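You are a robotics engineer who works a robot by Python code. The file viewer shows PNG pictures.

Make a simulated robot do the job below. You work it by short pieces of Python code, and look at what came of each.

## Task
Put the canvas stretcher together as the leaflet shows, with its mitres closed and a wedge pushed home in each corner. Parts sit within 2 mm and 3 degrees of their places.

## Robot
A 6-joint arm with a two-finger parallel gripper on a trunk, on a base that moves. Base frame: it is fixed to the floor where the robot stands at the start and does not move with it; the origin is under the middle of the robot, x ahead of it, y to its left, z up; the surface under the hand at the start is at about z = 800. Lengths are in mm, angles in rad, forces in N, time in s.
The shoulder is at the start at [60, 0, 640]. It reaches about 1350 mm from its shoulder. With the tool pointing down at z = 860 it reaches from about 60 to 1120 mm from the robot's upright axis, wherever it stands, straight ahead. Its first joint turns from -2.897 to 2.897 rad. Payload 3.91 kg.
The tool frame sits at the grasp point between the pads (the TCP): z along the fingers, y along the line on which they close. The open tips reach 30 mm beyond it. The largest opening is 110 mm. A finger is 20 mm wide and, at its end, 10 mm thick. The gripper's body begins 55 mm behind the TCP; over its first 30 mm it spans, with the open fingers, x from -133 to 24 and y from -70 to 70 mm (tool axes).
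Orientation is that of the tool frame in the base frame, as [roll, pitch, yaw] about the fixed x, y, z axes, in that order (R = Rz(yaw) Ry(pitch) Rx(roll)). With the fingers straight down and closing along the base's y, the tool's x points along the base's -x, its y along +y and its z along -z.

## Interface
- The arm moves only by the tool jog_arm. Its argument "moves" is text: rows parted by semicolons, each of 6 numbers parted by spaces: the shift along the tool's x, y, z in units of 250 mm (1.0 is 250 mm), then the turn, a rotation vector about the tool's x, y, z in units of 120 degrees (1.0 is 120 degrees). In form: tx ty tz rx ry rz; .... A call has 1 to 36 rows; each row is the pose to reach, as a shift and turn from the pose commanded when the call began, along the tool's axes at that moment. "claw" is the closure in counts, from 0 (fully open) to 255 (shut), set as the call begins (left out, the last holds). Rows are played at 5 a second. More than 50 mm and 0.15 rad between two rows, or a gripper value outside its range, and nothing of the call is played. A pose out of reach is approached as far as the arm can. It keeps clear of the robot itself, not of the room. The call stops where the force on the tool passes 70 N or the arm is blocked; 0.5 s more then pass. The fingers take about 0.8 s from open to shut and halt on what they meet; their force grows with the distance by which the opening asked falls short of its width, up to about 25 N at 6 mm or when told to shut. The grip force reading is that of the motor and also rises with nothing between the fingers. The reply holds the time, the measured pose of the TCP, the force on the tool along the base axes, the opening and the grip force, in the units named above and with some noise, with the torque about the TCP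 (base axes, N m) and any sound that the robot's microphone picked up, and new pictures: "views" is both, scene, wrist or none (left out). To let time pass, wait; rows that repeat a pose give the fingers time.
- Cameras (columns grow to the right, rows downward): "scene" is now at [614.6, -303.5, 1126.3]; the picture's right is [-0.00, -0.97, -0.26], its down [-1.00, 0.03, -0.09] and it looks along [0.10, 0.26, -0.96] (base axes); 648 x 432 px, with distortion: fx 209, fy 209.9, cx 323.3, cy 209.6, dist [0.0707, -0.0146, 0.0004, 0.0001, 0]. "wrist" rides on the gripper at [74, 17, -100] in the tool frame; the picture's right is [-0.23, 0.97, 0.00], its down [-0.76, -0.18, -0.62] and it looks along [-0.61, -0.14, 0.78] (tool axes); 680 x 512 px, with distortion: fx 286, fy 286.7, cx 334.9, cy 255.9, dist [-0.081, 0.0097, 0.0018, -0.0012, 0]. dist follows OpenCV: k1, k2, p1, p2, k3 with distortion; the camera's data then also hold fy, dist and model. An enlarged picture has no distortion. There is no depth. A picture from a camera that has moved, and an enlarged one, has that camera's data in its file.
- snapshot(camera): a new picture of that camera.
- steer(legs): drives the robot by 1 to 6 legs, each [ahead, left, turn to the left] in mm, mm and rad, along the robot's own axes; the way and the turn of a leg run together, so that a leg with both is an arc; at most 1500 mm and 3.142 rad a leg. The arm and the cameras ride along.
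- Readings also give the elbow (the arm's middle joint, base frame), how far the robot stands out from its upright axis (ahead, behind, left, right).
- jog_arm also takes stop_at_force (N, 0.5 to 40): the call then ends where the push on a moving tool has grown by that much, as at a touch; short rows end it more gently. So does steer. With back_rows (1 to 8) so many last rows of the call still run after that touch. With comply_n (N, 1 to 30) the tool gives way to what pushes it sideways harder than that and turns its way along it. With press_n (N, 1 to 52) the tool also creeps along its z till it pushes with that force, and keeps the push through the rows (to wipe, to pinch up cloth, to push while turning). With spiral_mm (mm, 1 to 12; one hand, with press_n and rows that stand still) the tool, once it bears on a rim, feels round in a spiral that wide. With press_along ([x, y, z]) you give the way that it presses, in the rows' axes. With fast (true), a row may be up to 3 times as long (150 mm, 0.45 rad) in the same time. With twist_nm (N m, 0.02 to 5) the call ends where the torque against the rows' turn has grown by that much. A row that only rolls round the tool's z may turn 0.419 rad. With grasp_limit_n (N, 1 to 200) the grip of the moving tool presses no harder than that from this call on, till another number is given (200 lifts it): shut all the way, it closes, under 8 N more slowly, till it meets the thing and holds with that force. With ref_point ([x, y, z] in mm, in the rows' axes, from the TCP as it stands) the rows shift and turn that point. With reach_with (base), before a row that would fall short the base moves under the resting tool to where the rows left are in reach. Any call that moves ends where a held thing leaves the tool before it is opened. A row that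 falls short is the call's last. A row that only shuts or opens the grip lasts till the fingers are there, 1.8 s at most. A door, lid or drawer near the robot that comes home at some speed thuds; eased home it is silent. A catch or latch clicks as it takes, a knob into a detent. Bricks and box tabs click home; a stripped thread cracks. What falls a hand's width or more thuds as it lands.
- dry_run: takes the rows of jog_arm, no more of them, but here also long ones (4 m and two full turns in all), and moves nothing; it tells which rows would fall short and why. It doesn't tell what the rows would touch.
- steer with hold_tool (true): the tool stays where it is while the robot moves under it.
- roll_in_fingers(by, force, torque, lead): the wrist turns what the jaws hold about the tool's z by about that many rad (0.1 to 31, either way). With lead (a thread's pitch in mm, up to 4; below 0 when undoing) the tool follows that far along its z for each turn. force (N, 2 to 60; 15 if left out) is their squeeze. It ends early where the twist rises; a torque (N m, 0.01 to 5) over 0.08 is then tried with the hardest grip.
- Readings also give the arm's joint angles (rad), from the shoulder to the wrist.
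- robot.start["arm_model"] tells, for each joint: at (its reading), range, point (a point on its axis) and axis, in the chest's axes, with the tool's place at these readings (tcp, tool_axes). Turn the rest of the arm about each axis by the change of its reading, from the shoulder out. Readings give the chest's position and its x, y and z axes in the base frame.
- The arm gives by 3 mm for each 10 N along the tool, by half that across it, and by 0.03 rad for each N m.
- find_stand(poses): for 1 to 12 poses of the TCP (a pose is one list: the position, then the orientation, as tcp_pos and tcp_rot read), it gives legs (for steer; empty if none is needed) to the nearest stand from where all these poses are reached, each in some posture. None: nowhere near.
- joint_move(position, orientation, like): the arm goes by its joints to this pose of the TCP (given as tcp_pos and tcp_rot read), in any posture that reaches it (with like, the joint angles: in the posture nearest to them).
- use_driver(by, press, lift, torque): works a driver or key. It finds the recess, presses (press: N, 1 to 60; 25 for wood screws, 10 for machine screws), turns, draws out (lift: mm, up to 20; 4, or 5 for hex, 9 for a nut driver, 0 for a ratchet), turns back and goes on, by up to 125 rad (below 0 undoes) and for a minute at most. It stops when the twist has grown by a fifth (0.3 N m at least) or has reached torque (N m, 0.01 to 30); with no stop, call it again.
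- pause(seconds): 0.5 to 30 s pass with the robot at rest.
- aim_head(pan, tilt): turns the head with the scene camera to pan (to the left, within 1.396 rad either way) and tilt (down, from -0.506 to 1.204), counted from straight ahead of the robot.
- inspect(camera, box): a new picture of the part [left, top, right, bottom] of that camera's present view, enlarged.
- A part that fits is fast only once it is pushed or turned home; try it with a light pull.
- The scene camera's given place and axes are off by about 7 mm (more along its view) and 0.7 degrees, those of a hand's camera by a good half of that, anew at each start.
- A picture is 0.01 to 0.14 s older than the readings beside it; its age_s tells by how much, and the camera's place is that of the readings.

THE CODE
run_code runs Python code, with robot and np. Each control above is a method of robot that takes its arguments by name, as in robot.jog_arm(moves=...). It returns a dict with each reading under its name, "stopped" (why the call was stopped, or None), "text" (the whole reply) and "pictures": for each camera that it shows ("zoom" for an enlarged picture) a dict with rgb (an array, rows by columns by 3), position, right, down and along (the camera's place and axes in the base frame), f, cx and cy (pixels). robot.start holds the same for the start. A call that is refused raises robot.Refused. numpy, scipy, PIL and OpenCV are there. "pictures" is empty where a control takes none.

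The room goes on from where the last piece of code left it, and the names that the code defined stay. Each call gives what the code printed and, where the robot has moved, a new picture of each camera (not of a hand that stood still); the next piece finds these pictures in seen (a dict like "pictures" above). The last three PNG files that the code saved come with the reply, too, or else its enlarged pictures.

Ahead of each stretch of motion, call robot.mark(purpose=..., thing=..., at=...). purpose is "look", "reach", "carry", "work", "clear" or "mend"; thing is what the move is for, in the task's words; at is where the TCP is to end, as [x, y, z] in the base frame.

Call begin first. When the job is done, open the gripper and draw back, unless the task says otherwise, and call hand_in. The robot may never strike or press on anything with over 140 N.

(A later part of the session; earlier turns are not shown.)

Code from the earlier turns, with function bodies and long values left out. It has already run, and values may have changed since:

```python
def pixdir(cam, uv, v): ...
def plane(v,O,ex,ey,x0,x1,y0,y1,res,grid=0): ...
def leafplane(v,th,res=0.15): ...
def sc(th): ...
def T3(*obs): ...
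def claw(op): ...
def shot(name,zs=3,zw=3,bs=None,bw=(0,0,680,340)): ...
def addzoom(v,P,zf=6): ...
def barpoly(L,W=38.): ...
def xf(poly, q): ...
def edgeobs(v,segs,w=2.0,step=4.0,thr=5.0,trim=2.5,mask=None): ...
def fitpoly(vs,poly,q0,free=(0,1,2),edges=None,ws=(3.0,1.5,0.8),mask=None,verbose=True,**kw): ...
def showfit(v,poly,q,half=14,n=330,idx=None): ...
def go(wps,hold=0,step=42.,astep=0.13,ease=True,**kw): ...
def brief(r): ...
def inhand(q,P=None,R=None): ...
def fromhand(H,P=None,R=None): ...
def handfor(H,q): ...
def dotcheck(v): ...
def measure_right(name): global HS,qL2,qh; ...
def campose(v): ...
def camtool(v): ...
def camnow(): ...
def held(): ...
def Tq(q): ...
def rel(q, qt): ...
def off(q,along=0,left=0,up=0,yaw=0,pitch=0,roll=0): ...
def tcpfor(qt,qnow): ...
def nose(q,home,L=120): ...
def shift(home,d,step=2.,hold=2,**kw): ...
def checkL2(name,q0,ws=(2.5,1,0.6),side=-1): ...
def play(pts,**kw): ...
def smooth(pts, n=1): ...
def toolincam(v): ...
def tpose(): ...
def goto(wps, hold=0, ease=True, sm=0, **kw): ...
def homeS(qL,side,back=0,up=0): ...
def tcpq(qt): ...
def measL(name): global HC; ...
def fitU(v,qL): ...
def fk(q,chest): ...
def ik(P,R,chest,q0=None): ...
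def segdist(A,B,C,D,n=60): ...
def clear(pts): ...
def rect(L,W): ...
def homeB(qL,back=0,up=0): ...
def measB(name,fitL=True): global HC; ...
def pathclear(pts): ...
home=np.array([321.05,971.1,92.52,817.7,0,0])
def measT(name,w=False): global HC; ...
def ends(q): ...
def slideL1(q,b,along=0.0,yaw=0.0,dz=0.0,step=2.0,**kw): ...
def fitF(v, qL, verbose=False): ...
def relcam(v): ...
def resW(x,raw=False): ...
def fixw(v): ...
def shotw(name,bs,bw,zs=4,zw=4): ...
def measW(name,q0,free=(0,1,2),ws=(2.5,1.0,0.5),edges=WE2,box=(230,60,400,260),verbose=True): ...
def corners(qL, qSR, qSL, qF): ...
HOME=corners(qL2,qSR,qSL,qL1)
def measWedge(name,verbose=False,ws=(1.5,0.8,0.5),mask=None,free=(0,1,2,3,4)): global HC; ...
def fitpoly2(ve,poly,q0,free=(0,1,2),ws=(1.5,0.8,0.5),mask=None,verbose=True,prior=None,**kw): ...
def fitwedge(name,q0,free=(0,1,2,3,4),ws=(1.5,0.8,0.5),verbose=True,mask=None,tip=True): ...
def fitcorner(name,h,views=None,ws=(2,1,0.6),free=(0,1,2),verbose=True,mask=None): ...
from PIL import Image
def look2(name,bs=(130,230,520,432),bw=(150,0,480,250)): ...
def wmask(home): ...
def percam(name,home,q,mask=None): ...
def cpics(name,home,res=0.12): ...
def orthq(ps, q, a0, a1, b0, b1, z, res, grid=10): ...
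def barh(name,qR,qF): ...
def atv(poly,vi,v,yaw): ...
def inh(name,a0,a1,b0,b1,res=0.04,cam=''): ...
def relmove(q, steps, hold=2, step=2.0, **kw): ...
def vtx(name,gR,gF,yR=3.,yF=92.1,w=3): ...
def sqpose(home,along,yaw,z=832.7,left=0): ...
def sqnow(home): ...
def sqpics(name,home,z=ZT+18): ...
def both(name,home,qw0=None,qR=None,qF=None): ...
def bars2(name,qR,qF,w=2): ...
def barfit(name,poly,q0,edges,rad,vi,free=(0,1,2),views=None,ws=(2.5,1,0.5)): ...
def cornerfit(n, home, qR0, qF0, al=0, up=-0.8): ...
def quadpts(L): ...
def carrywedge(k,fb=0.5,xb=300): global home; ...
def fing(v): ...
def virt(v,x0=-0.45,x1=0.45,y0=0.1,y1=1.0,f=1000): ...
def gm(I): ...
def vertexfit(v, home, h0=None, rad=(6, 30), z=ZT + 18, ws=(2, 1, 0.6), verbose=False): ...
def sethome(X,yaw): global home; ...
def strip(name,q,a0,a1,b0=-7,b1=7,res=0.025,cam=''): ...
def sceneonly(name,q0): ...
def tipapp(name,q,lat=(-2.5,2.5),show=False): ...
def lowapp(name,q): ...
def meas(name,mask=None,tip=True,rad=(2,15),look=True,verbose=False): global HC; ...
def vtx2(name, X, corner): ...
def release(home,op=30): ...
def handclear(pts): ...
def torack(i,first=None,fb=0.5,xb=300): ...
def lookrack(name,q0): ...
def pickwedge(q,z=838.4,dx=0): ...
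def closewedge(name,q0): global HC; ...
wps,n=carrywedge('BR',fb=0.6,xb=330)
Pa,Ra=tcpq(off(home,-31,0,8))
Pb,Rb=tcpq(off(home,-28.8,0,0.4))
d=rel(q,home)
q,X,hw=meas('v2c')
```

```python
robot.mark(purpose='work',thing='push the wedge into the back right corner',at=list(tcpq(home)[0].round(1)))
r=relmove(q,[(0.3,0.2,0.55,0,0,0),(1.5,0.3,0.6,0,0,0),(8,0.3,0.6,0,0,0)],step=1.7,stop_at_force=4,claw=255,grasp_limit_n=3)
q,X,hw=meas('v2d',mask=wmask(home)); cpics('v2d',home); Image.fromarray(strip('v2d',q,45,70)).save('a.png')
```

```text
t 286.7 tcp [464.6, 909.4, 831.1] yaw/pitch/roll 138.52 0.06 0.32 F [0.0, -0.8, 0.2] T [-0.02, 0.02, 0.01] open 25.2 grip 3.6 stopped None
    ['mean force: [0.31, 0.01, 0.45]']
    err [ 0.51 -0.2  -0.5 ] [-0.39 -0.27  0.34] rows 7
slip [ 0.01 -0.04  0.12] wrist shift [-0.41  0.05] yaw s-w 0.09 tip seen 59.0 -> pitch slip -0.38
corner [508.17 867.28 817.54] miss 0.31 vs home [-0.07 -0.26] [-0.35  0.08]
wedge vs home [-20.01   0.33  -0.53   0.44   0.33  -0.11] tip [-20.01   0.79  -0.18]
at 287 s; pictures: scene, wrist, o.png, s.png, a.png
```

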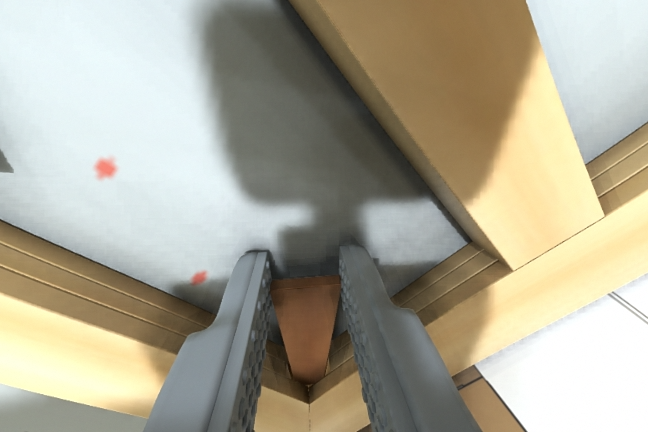

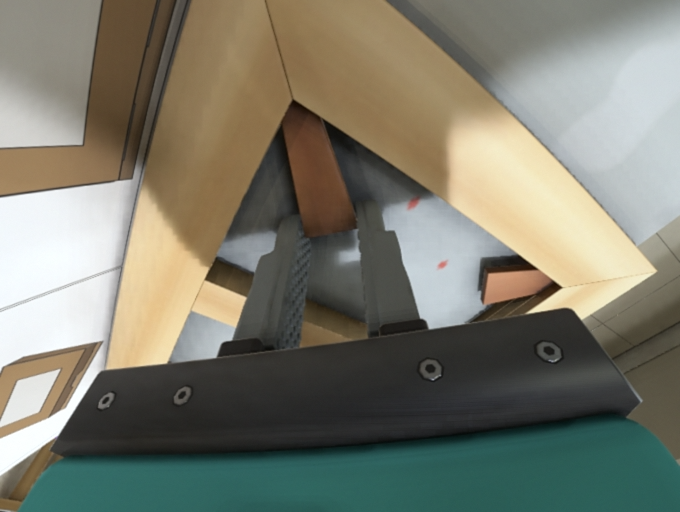

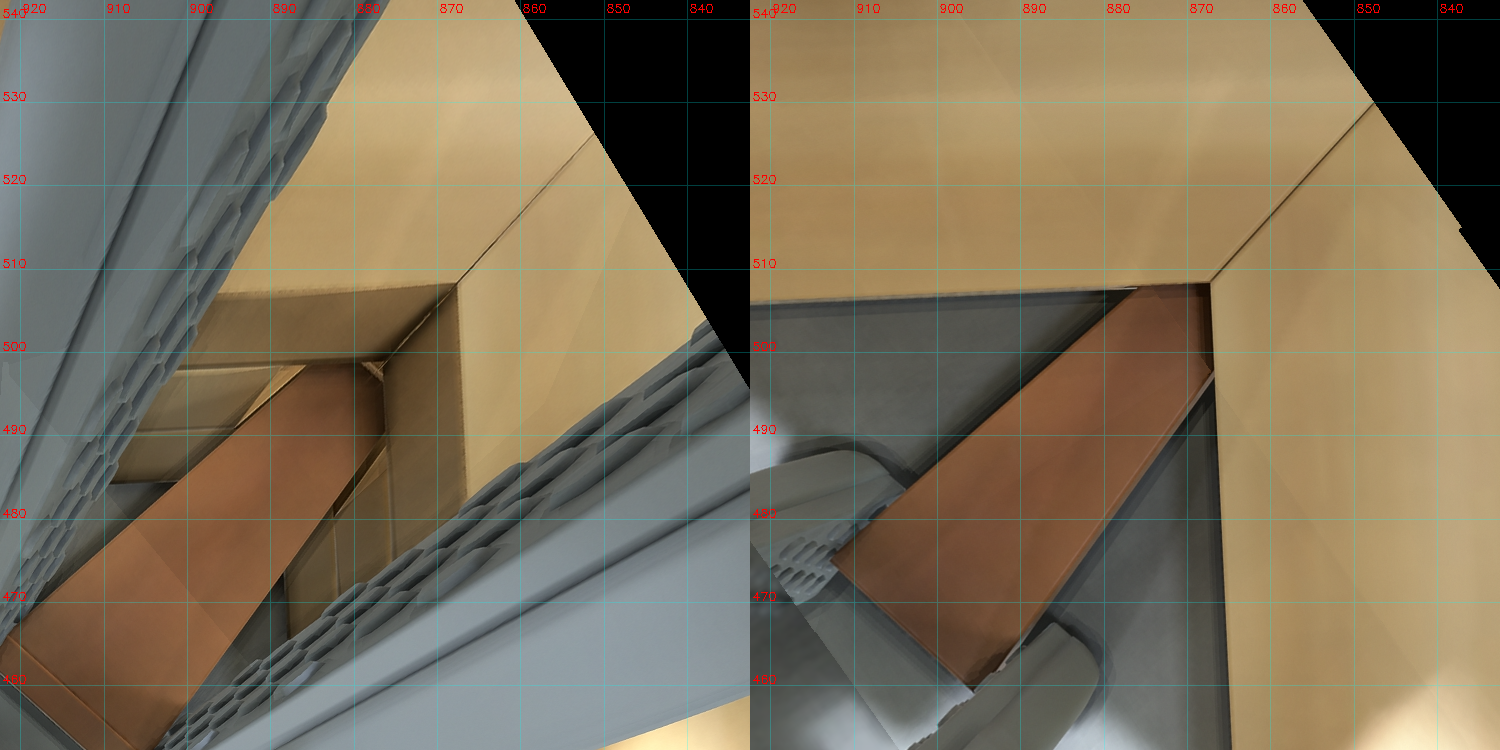

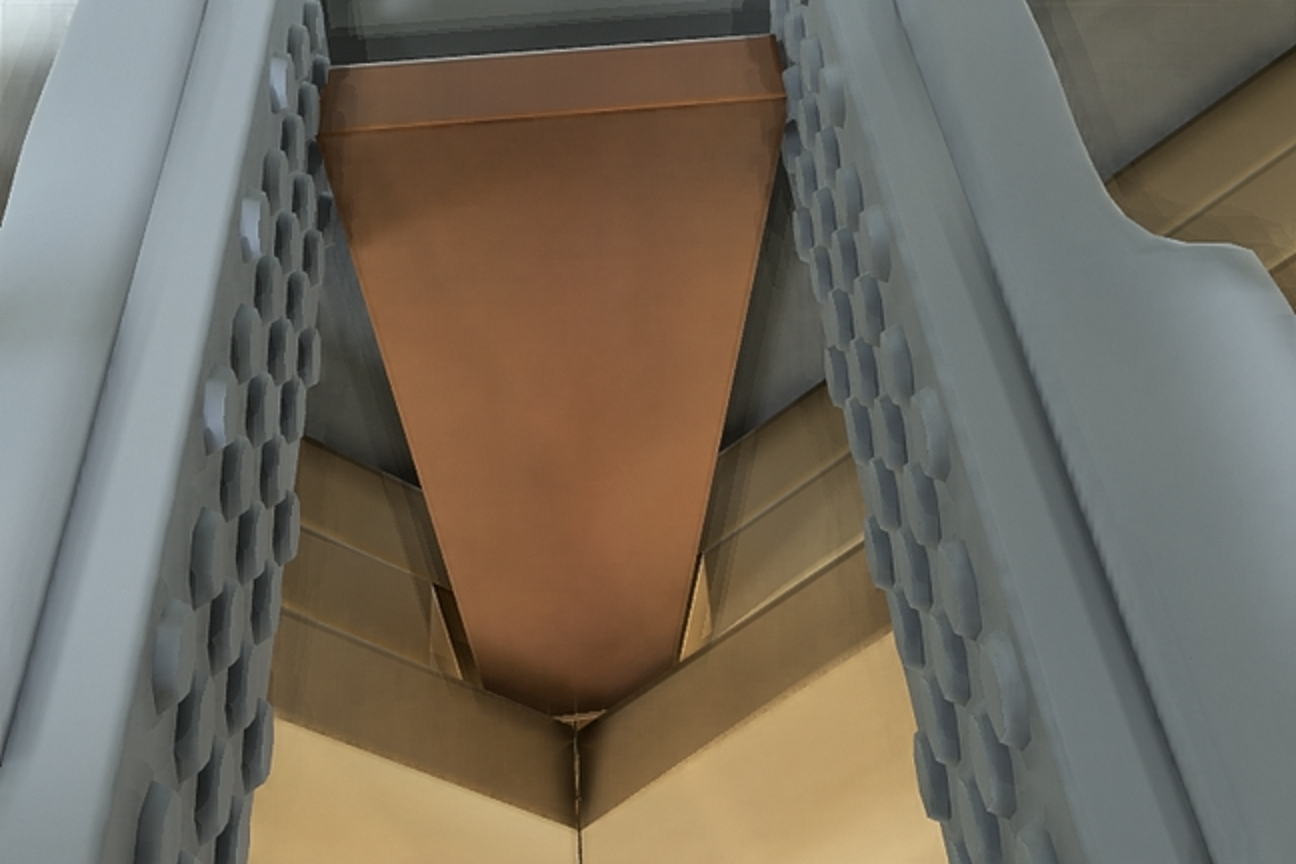

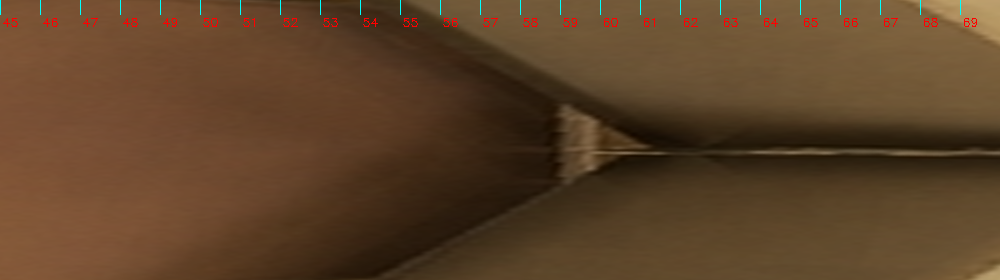

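```python
r=relmove(q,[(2,-0.3,0.4,-0.25,0,0),(11,-0.45,0.55,-0.3,0,0)],step=2,stop_at_force=4)
q,X,hw=meas('v2e',mask=wmask(home),tip=False); cpics('v2e',home)
```

```text
t 288.5 tcp [471.6, 901.6, 833.3] yaw/pitch/roll 138.17 0.17 0.38 F [-0.5, 0.4, -0.5] T [-0.02, -0.02, 0.01] open 25.2 grip 3.6 stopped None
    ['mean force: [0.16, 0.33, 0.24]']
    err [-0.85 -0.09  1.59] [ 0.03  0.13 -0.04] rows 8
slip [-0.05  0.03 -0.17] wrist shift [-0.44  0.16] yaw s-w 0.02 tip seen 59.82 -> pitch slip 0.00
corner [508.39 867.28 817.49] miss 0.06 vs home [0.12 0.07] [-0.35  0.05]
wedge vs home [-8.55 -0.2   0.68 -0.22  0.32 -0.19] tip [-8.55 -0.43  1.02]
at 289 s; pictures: scene, wrist, o.png, s.png
```

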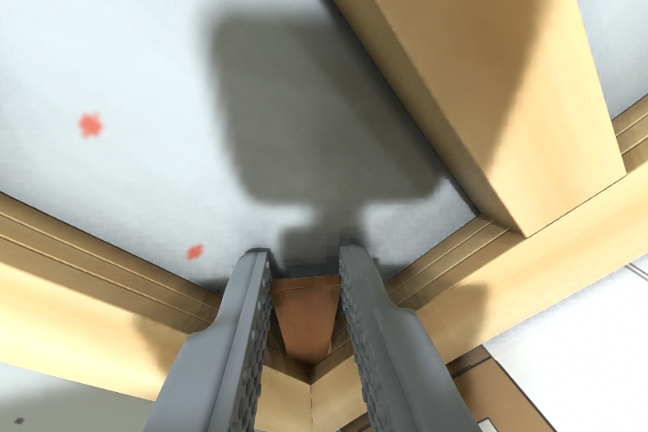

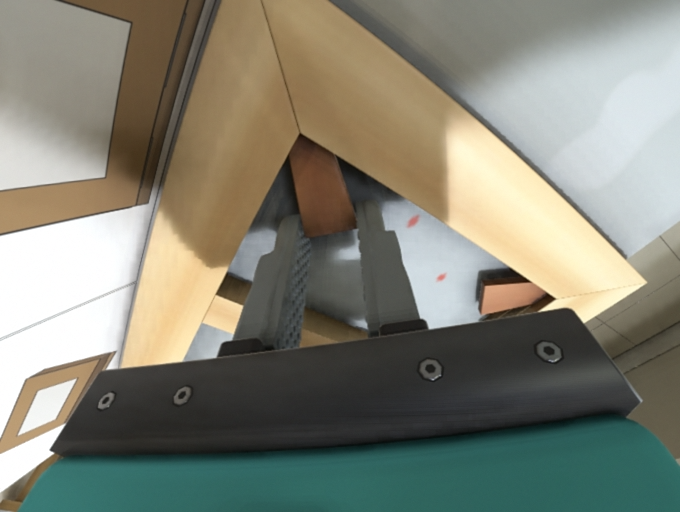

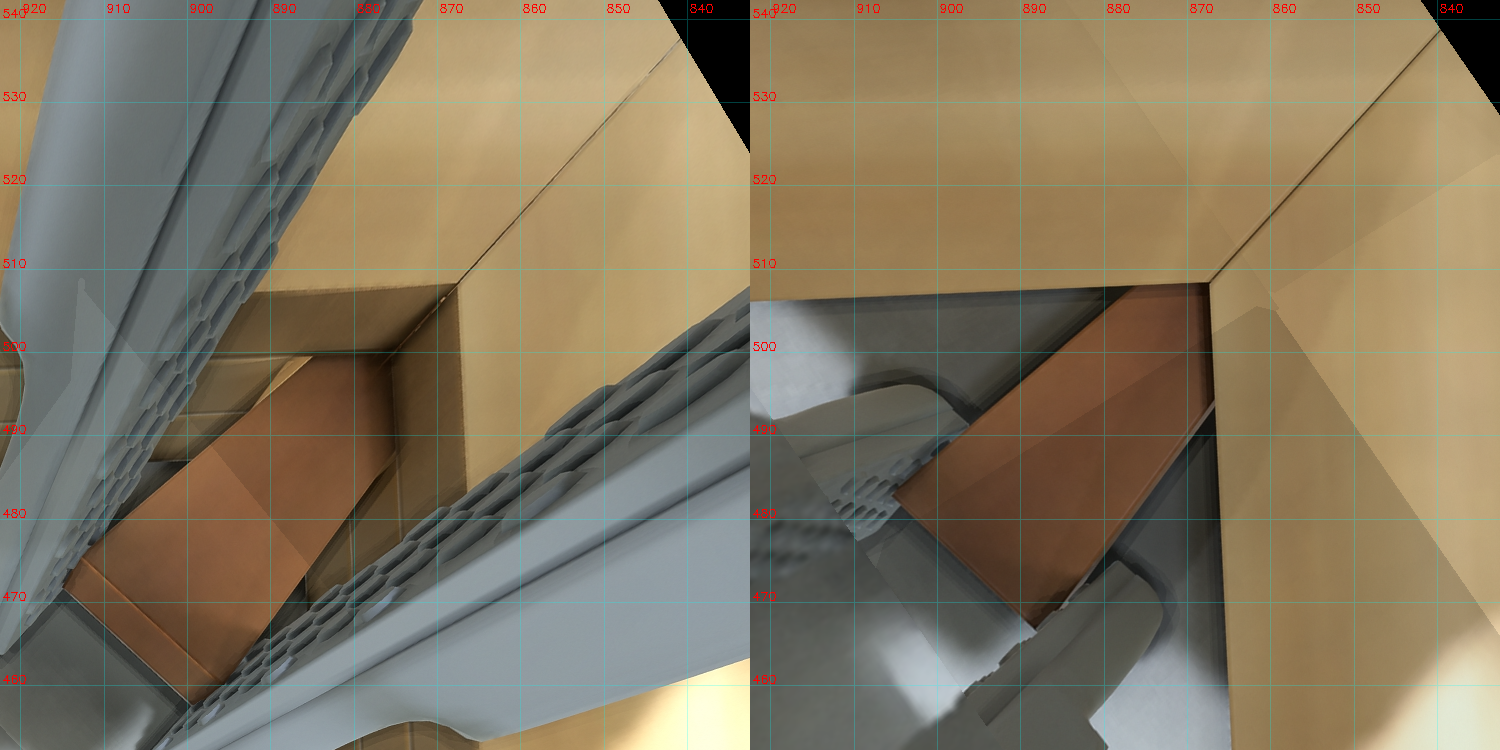

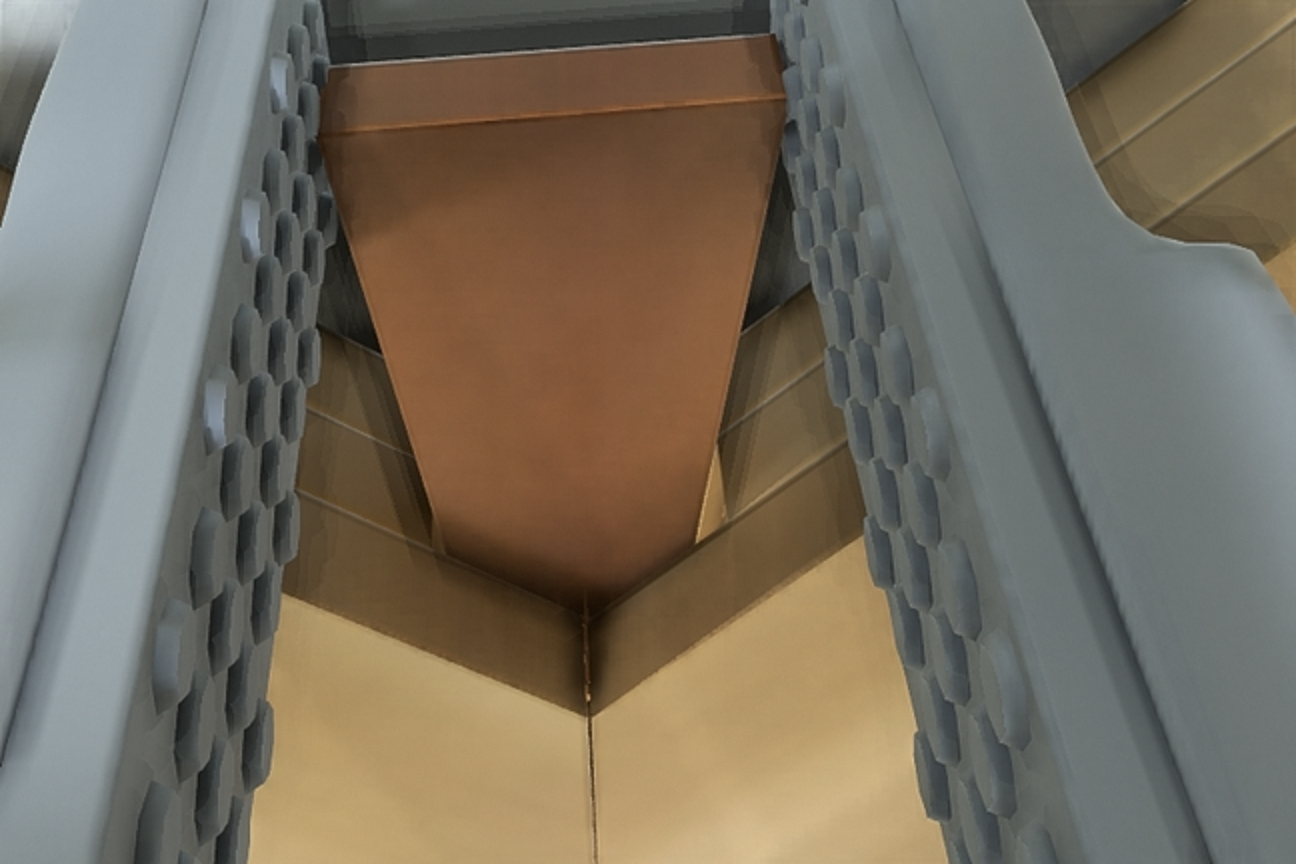

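```python
r=shift(home,[8.5,0.2,-0.75],1.7,stop_at_force=4)
q,X,hw=meas('v2f',mask=wmask(home),tip=False); cpics('v2f',home)
```

```text
t 290.3 tcp [476.9, 896.4, 832.0] yaw/pitch/roll 138.17 0.17 0.38 F [0.3, 0.4, 0.8] T [0.02, 0.0, 0.04] open 25.2 grip 3.7 stopped None
    ['mean force: [0.63, 0.12, 0.22]']
    err [-1.09  0.41 -0.55] [-0.  0. -0.] rows 8
slip [ 0.04 -0.01  0.04] wrist shift [-0.36  0.11] yaw s-w 0.08 tip seen 59.82 -> pitch slip 0.00
corner [508.56 866.49 817.5 ] miss 0.02 vs home [ 0.8  -0.43] [ 0.39 -0.38]
wedge vs home [-0.32 -0.55 -0.02 -0.17  0.32 -0.19] tip [-0.32 -0.73  0.32]
at 290 s; pictures: scene, wrist, o.png, s.png
```

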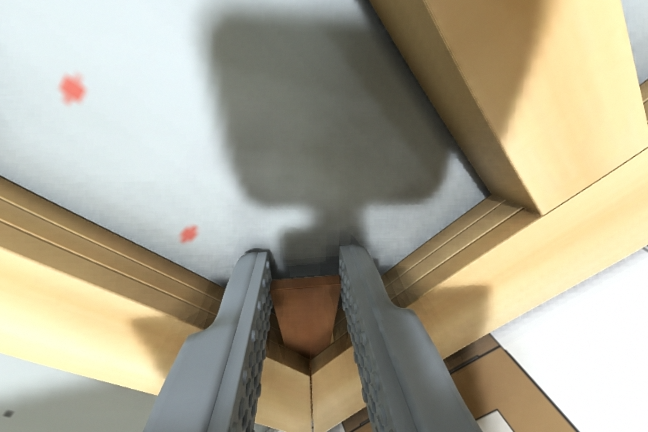

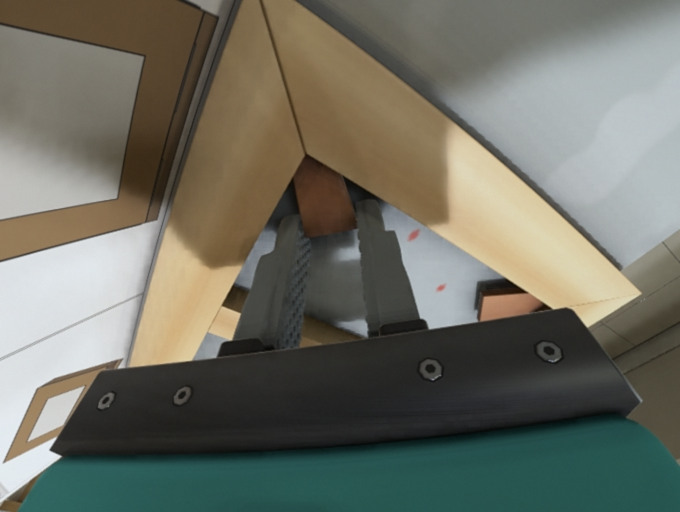

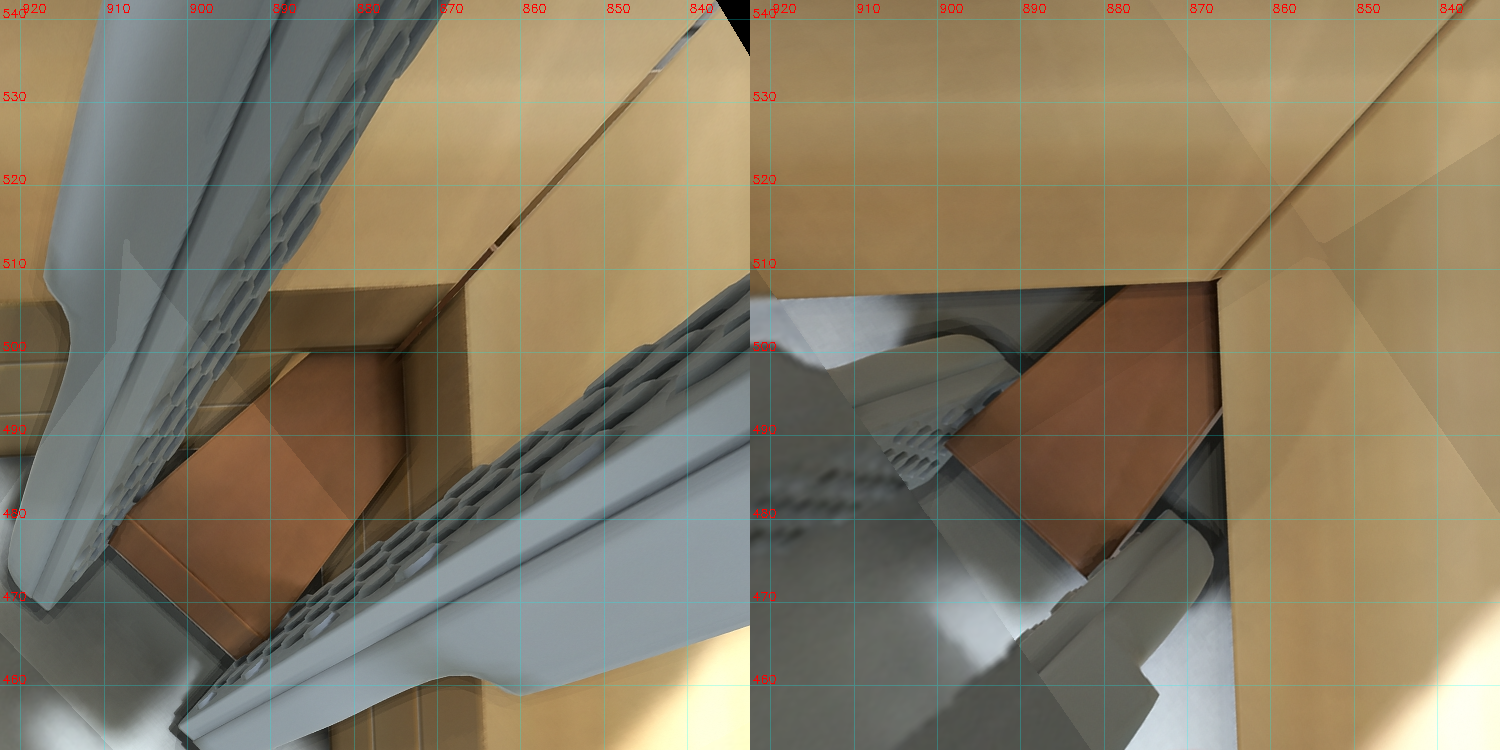

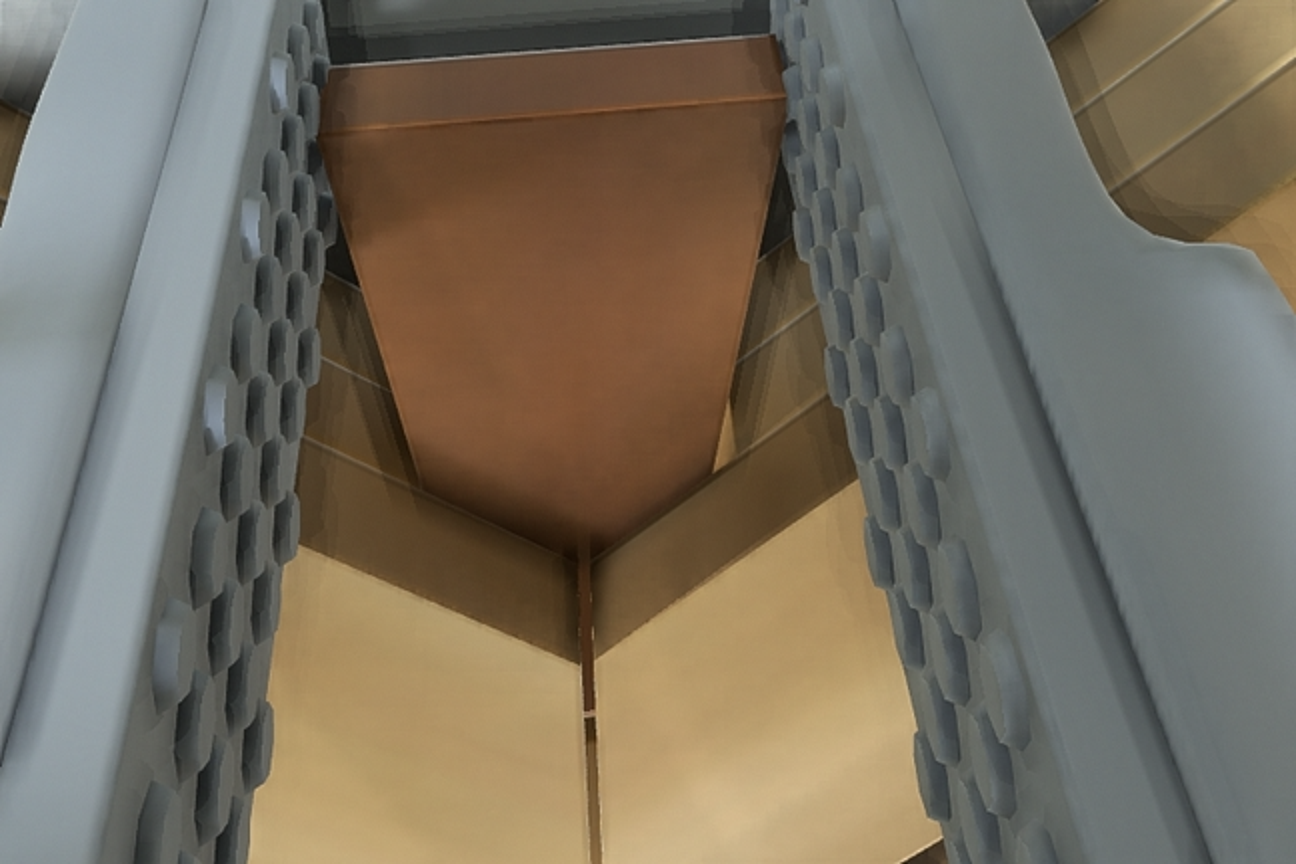

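```python
r=shift(home,[0.8,0.55,0.1],1.0,stop_at_force=4)
q,X,hw=meas('v2g',mask=wmask(home),tip=False); cpics('v2g',home)
```

```text
t 291.1 tcp [476.9, 896.4, 832.0] yaw/pitch/roll 138.17 0.11 0.38 F [-0.4, 0.6, -0.1] T [-0.03, 0.0, 0.02] open 25.2 grip 4.1 stopped None
    ['mean force: [0.07, -0.11, -0.25]']
    err [-0.96  0.14 -0.1 ] [-0.04 -0.04 -0.  ] rows 3
slip [-0. -0.  0.] wrist shift [-0.36  0.12] yaw s-w 0.08 tip seen 59.82 -> pitch slip 0.00
corner [508.57 866.5  817.49] miss 0.02 vs home [ 0.8  -0.42] [ 0.36 -0.37]
wedge vs home [-0.31 -0.54 -0.01 -0.17  0.33 -0.19] tip [-0.31 -0.72  0.34]
at 291 s; pictures: scene, wrist, o.png, s.png
```

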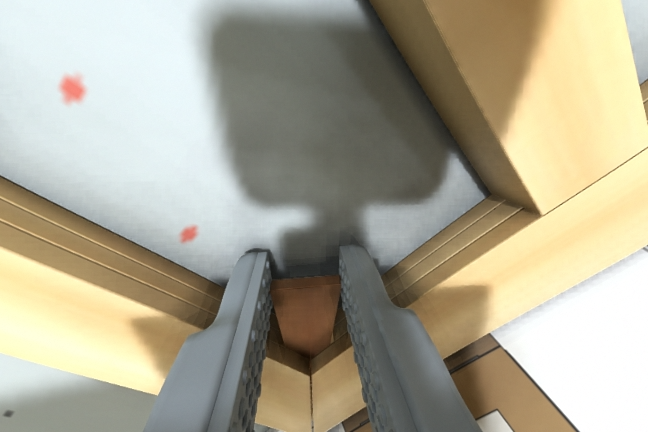

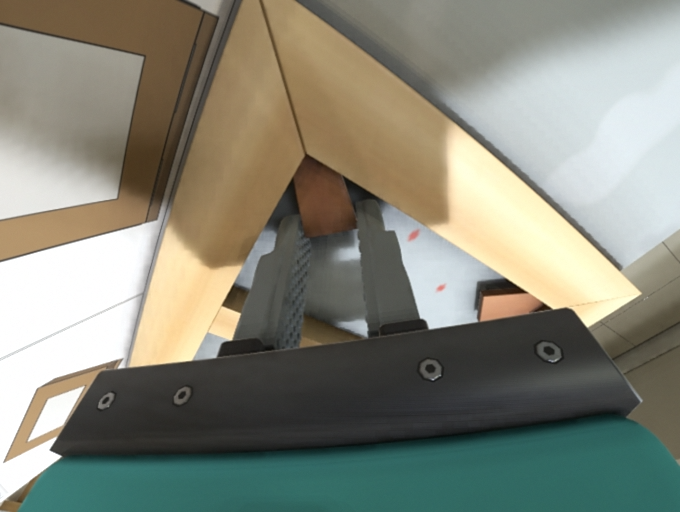

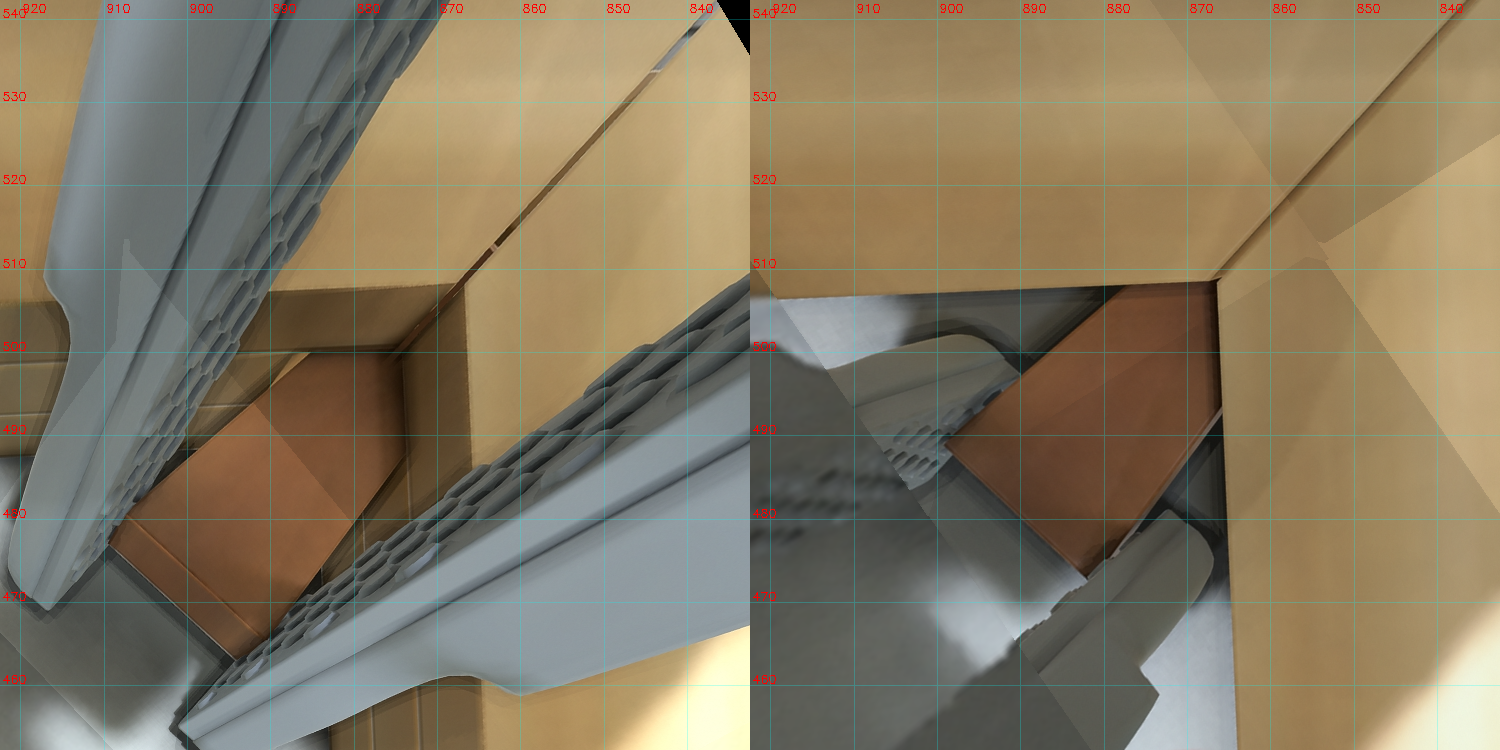

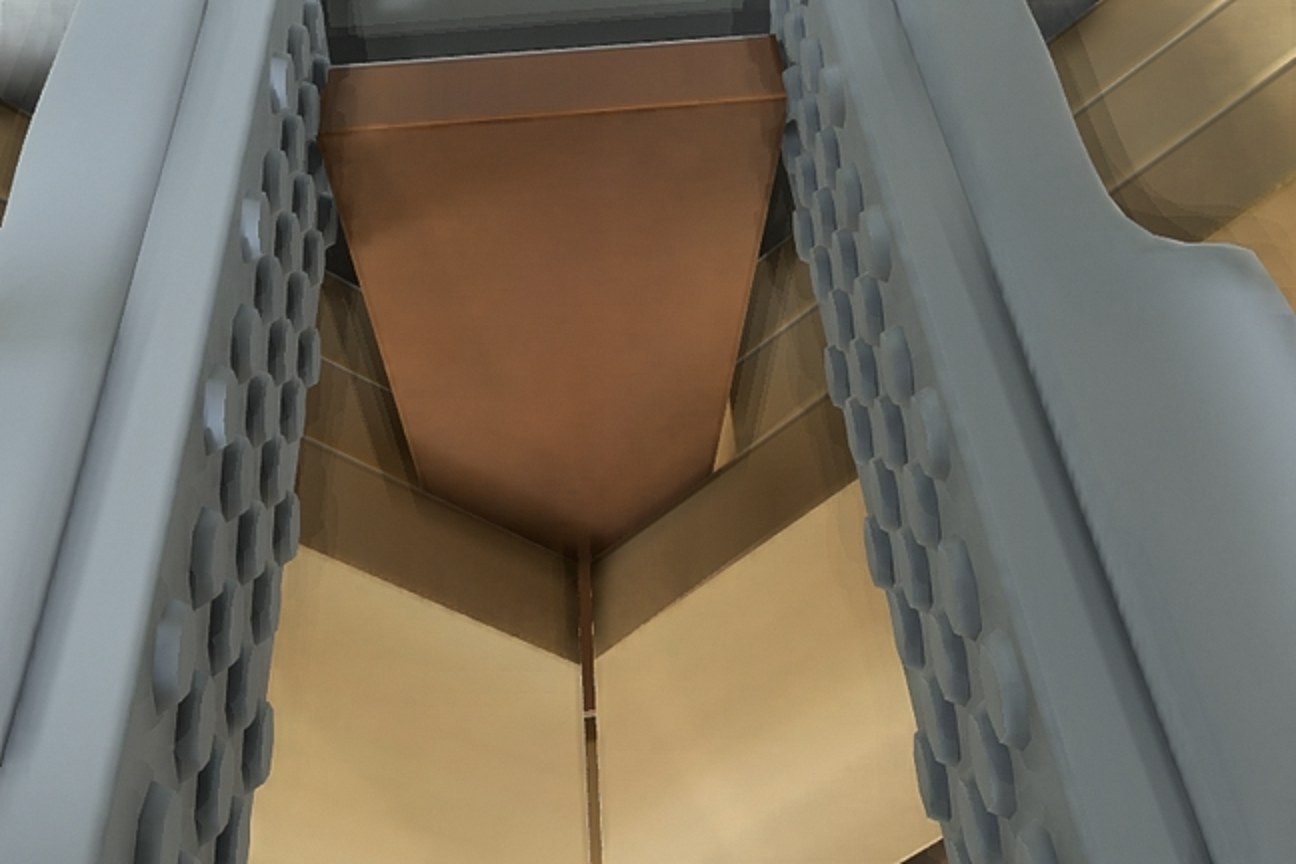

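```python
r=shift(home,[0.35,0.3,0.0],1.0,stop_at_force=4)
q,X,hw=meas('v2h',mask=wmask(home),tip=False); cpics('v2h',home)
```

```text
t 291.9 tcp [479.5, 895.6, 832.2] yaw/pitch/roll 138.06 0.17 0.38 F [-1.4, -0.1, -0.1] T [0.01, -0.01, -0.02] open 25.2 grip 3.1 stopped None
    ['mean force: [0.04, -0.11, -0.21]']
    err [ 2.14 -0.78  0.2 ] [ 0.04  0.04 -0.11] rows 3
slip [-0.04  0.   -0.07] wrist shift [-0.39  0.2 ] yaw s-w 0.12 tip seen 59.82 -> pitch slip 0.00
corner [508.5  866.65 817.48] miss 0.04 vs home [ 0.65 -0.32] [ 0.18 -0.32]
wedge vs home [-0.33  0.55  0.48 -0.27  0.32 -0.2 ] tip [-0.33  0.27  0.82]
at 292 s; pictures: scene, wrist, o.png, s.png
```

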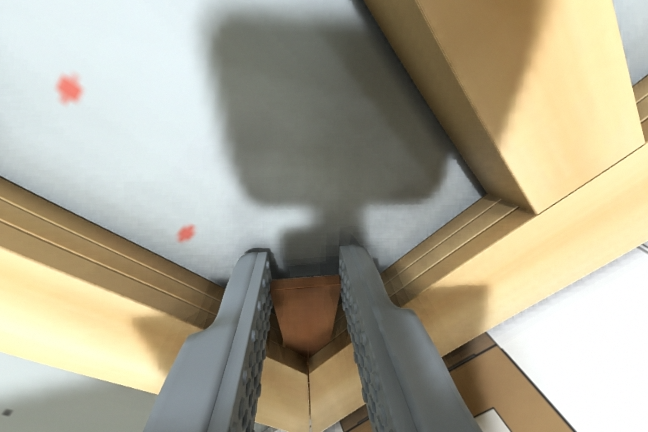

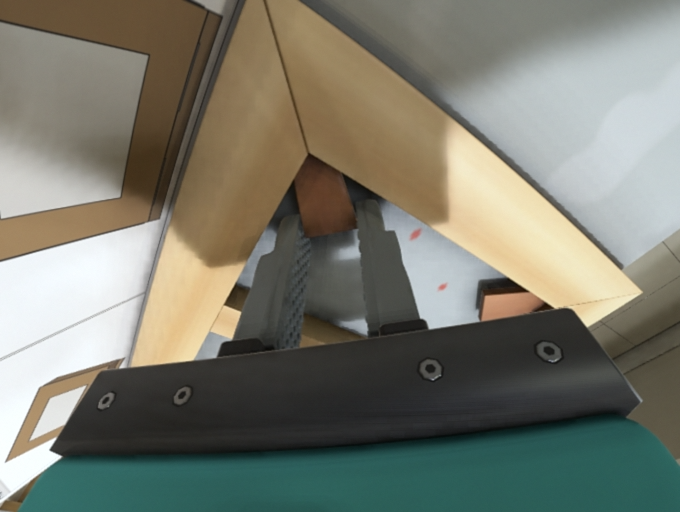

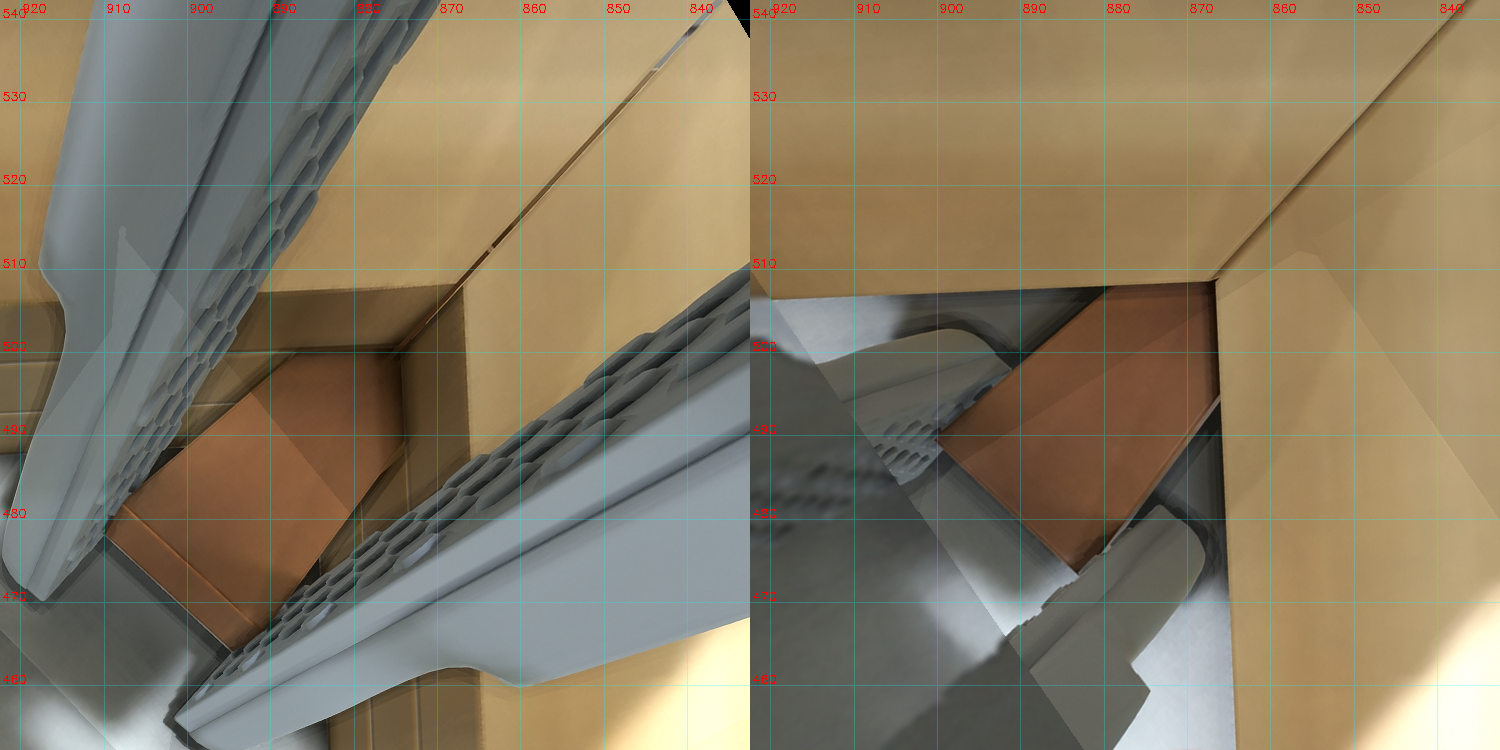

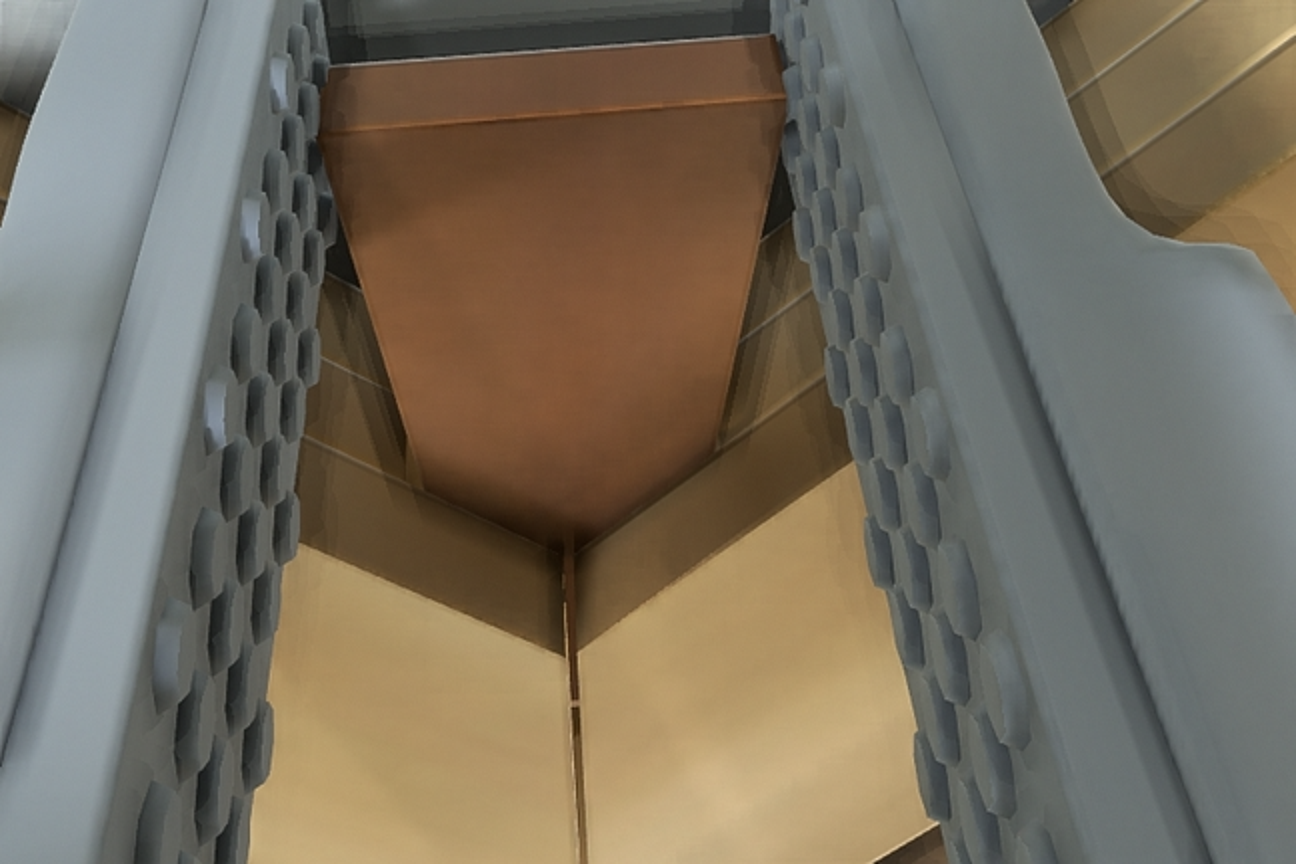

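```python
r=shift(home,[1.0,0.0,-0.2],1.0,stop_at_force=4)
q,X,hw=meas('v2i',mask=wmask(home),tip=False); cpics('v2i',home)
```

```text
t 292.9 tcp [480.9, 894.7, 832.3] yaw/pitch/roll 138.06 0.17 0.49 F [-1.8, -0.3, 0.0] T [0.02, 0.05, 0.0] open 25.2 grip 3.6 stopped None
    ['mean force: [-0.86, -0.09, 0.34]']
    err [ 0.66 -0.22  0.3 ] [-0.09  0.08  0.  ] rows 4
slip [-0.    0.02 -0.2 ] wrist shift [-0.4   0.16] yaw s-w -0.04 tip seen 59.82 -> pitch slip 0.00
corner [508.53 866.62 817.54] miss 0.01 vs home [ 0.68 -0.34] [ 0.35 -0.3 ]
wedge vs home [ 1.29  0.67 -0.14 -0.49  0.3  -0.21] tip [1.29 0.16 0.17]
at 293 s; pictures: scene, wrist, o.png, s.png
```

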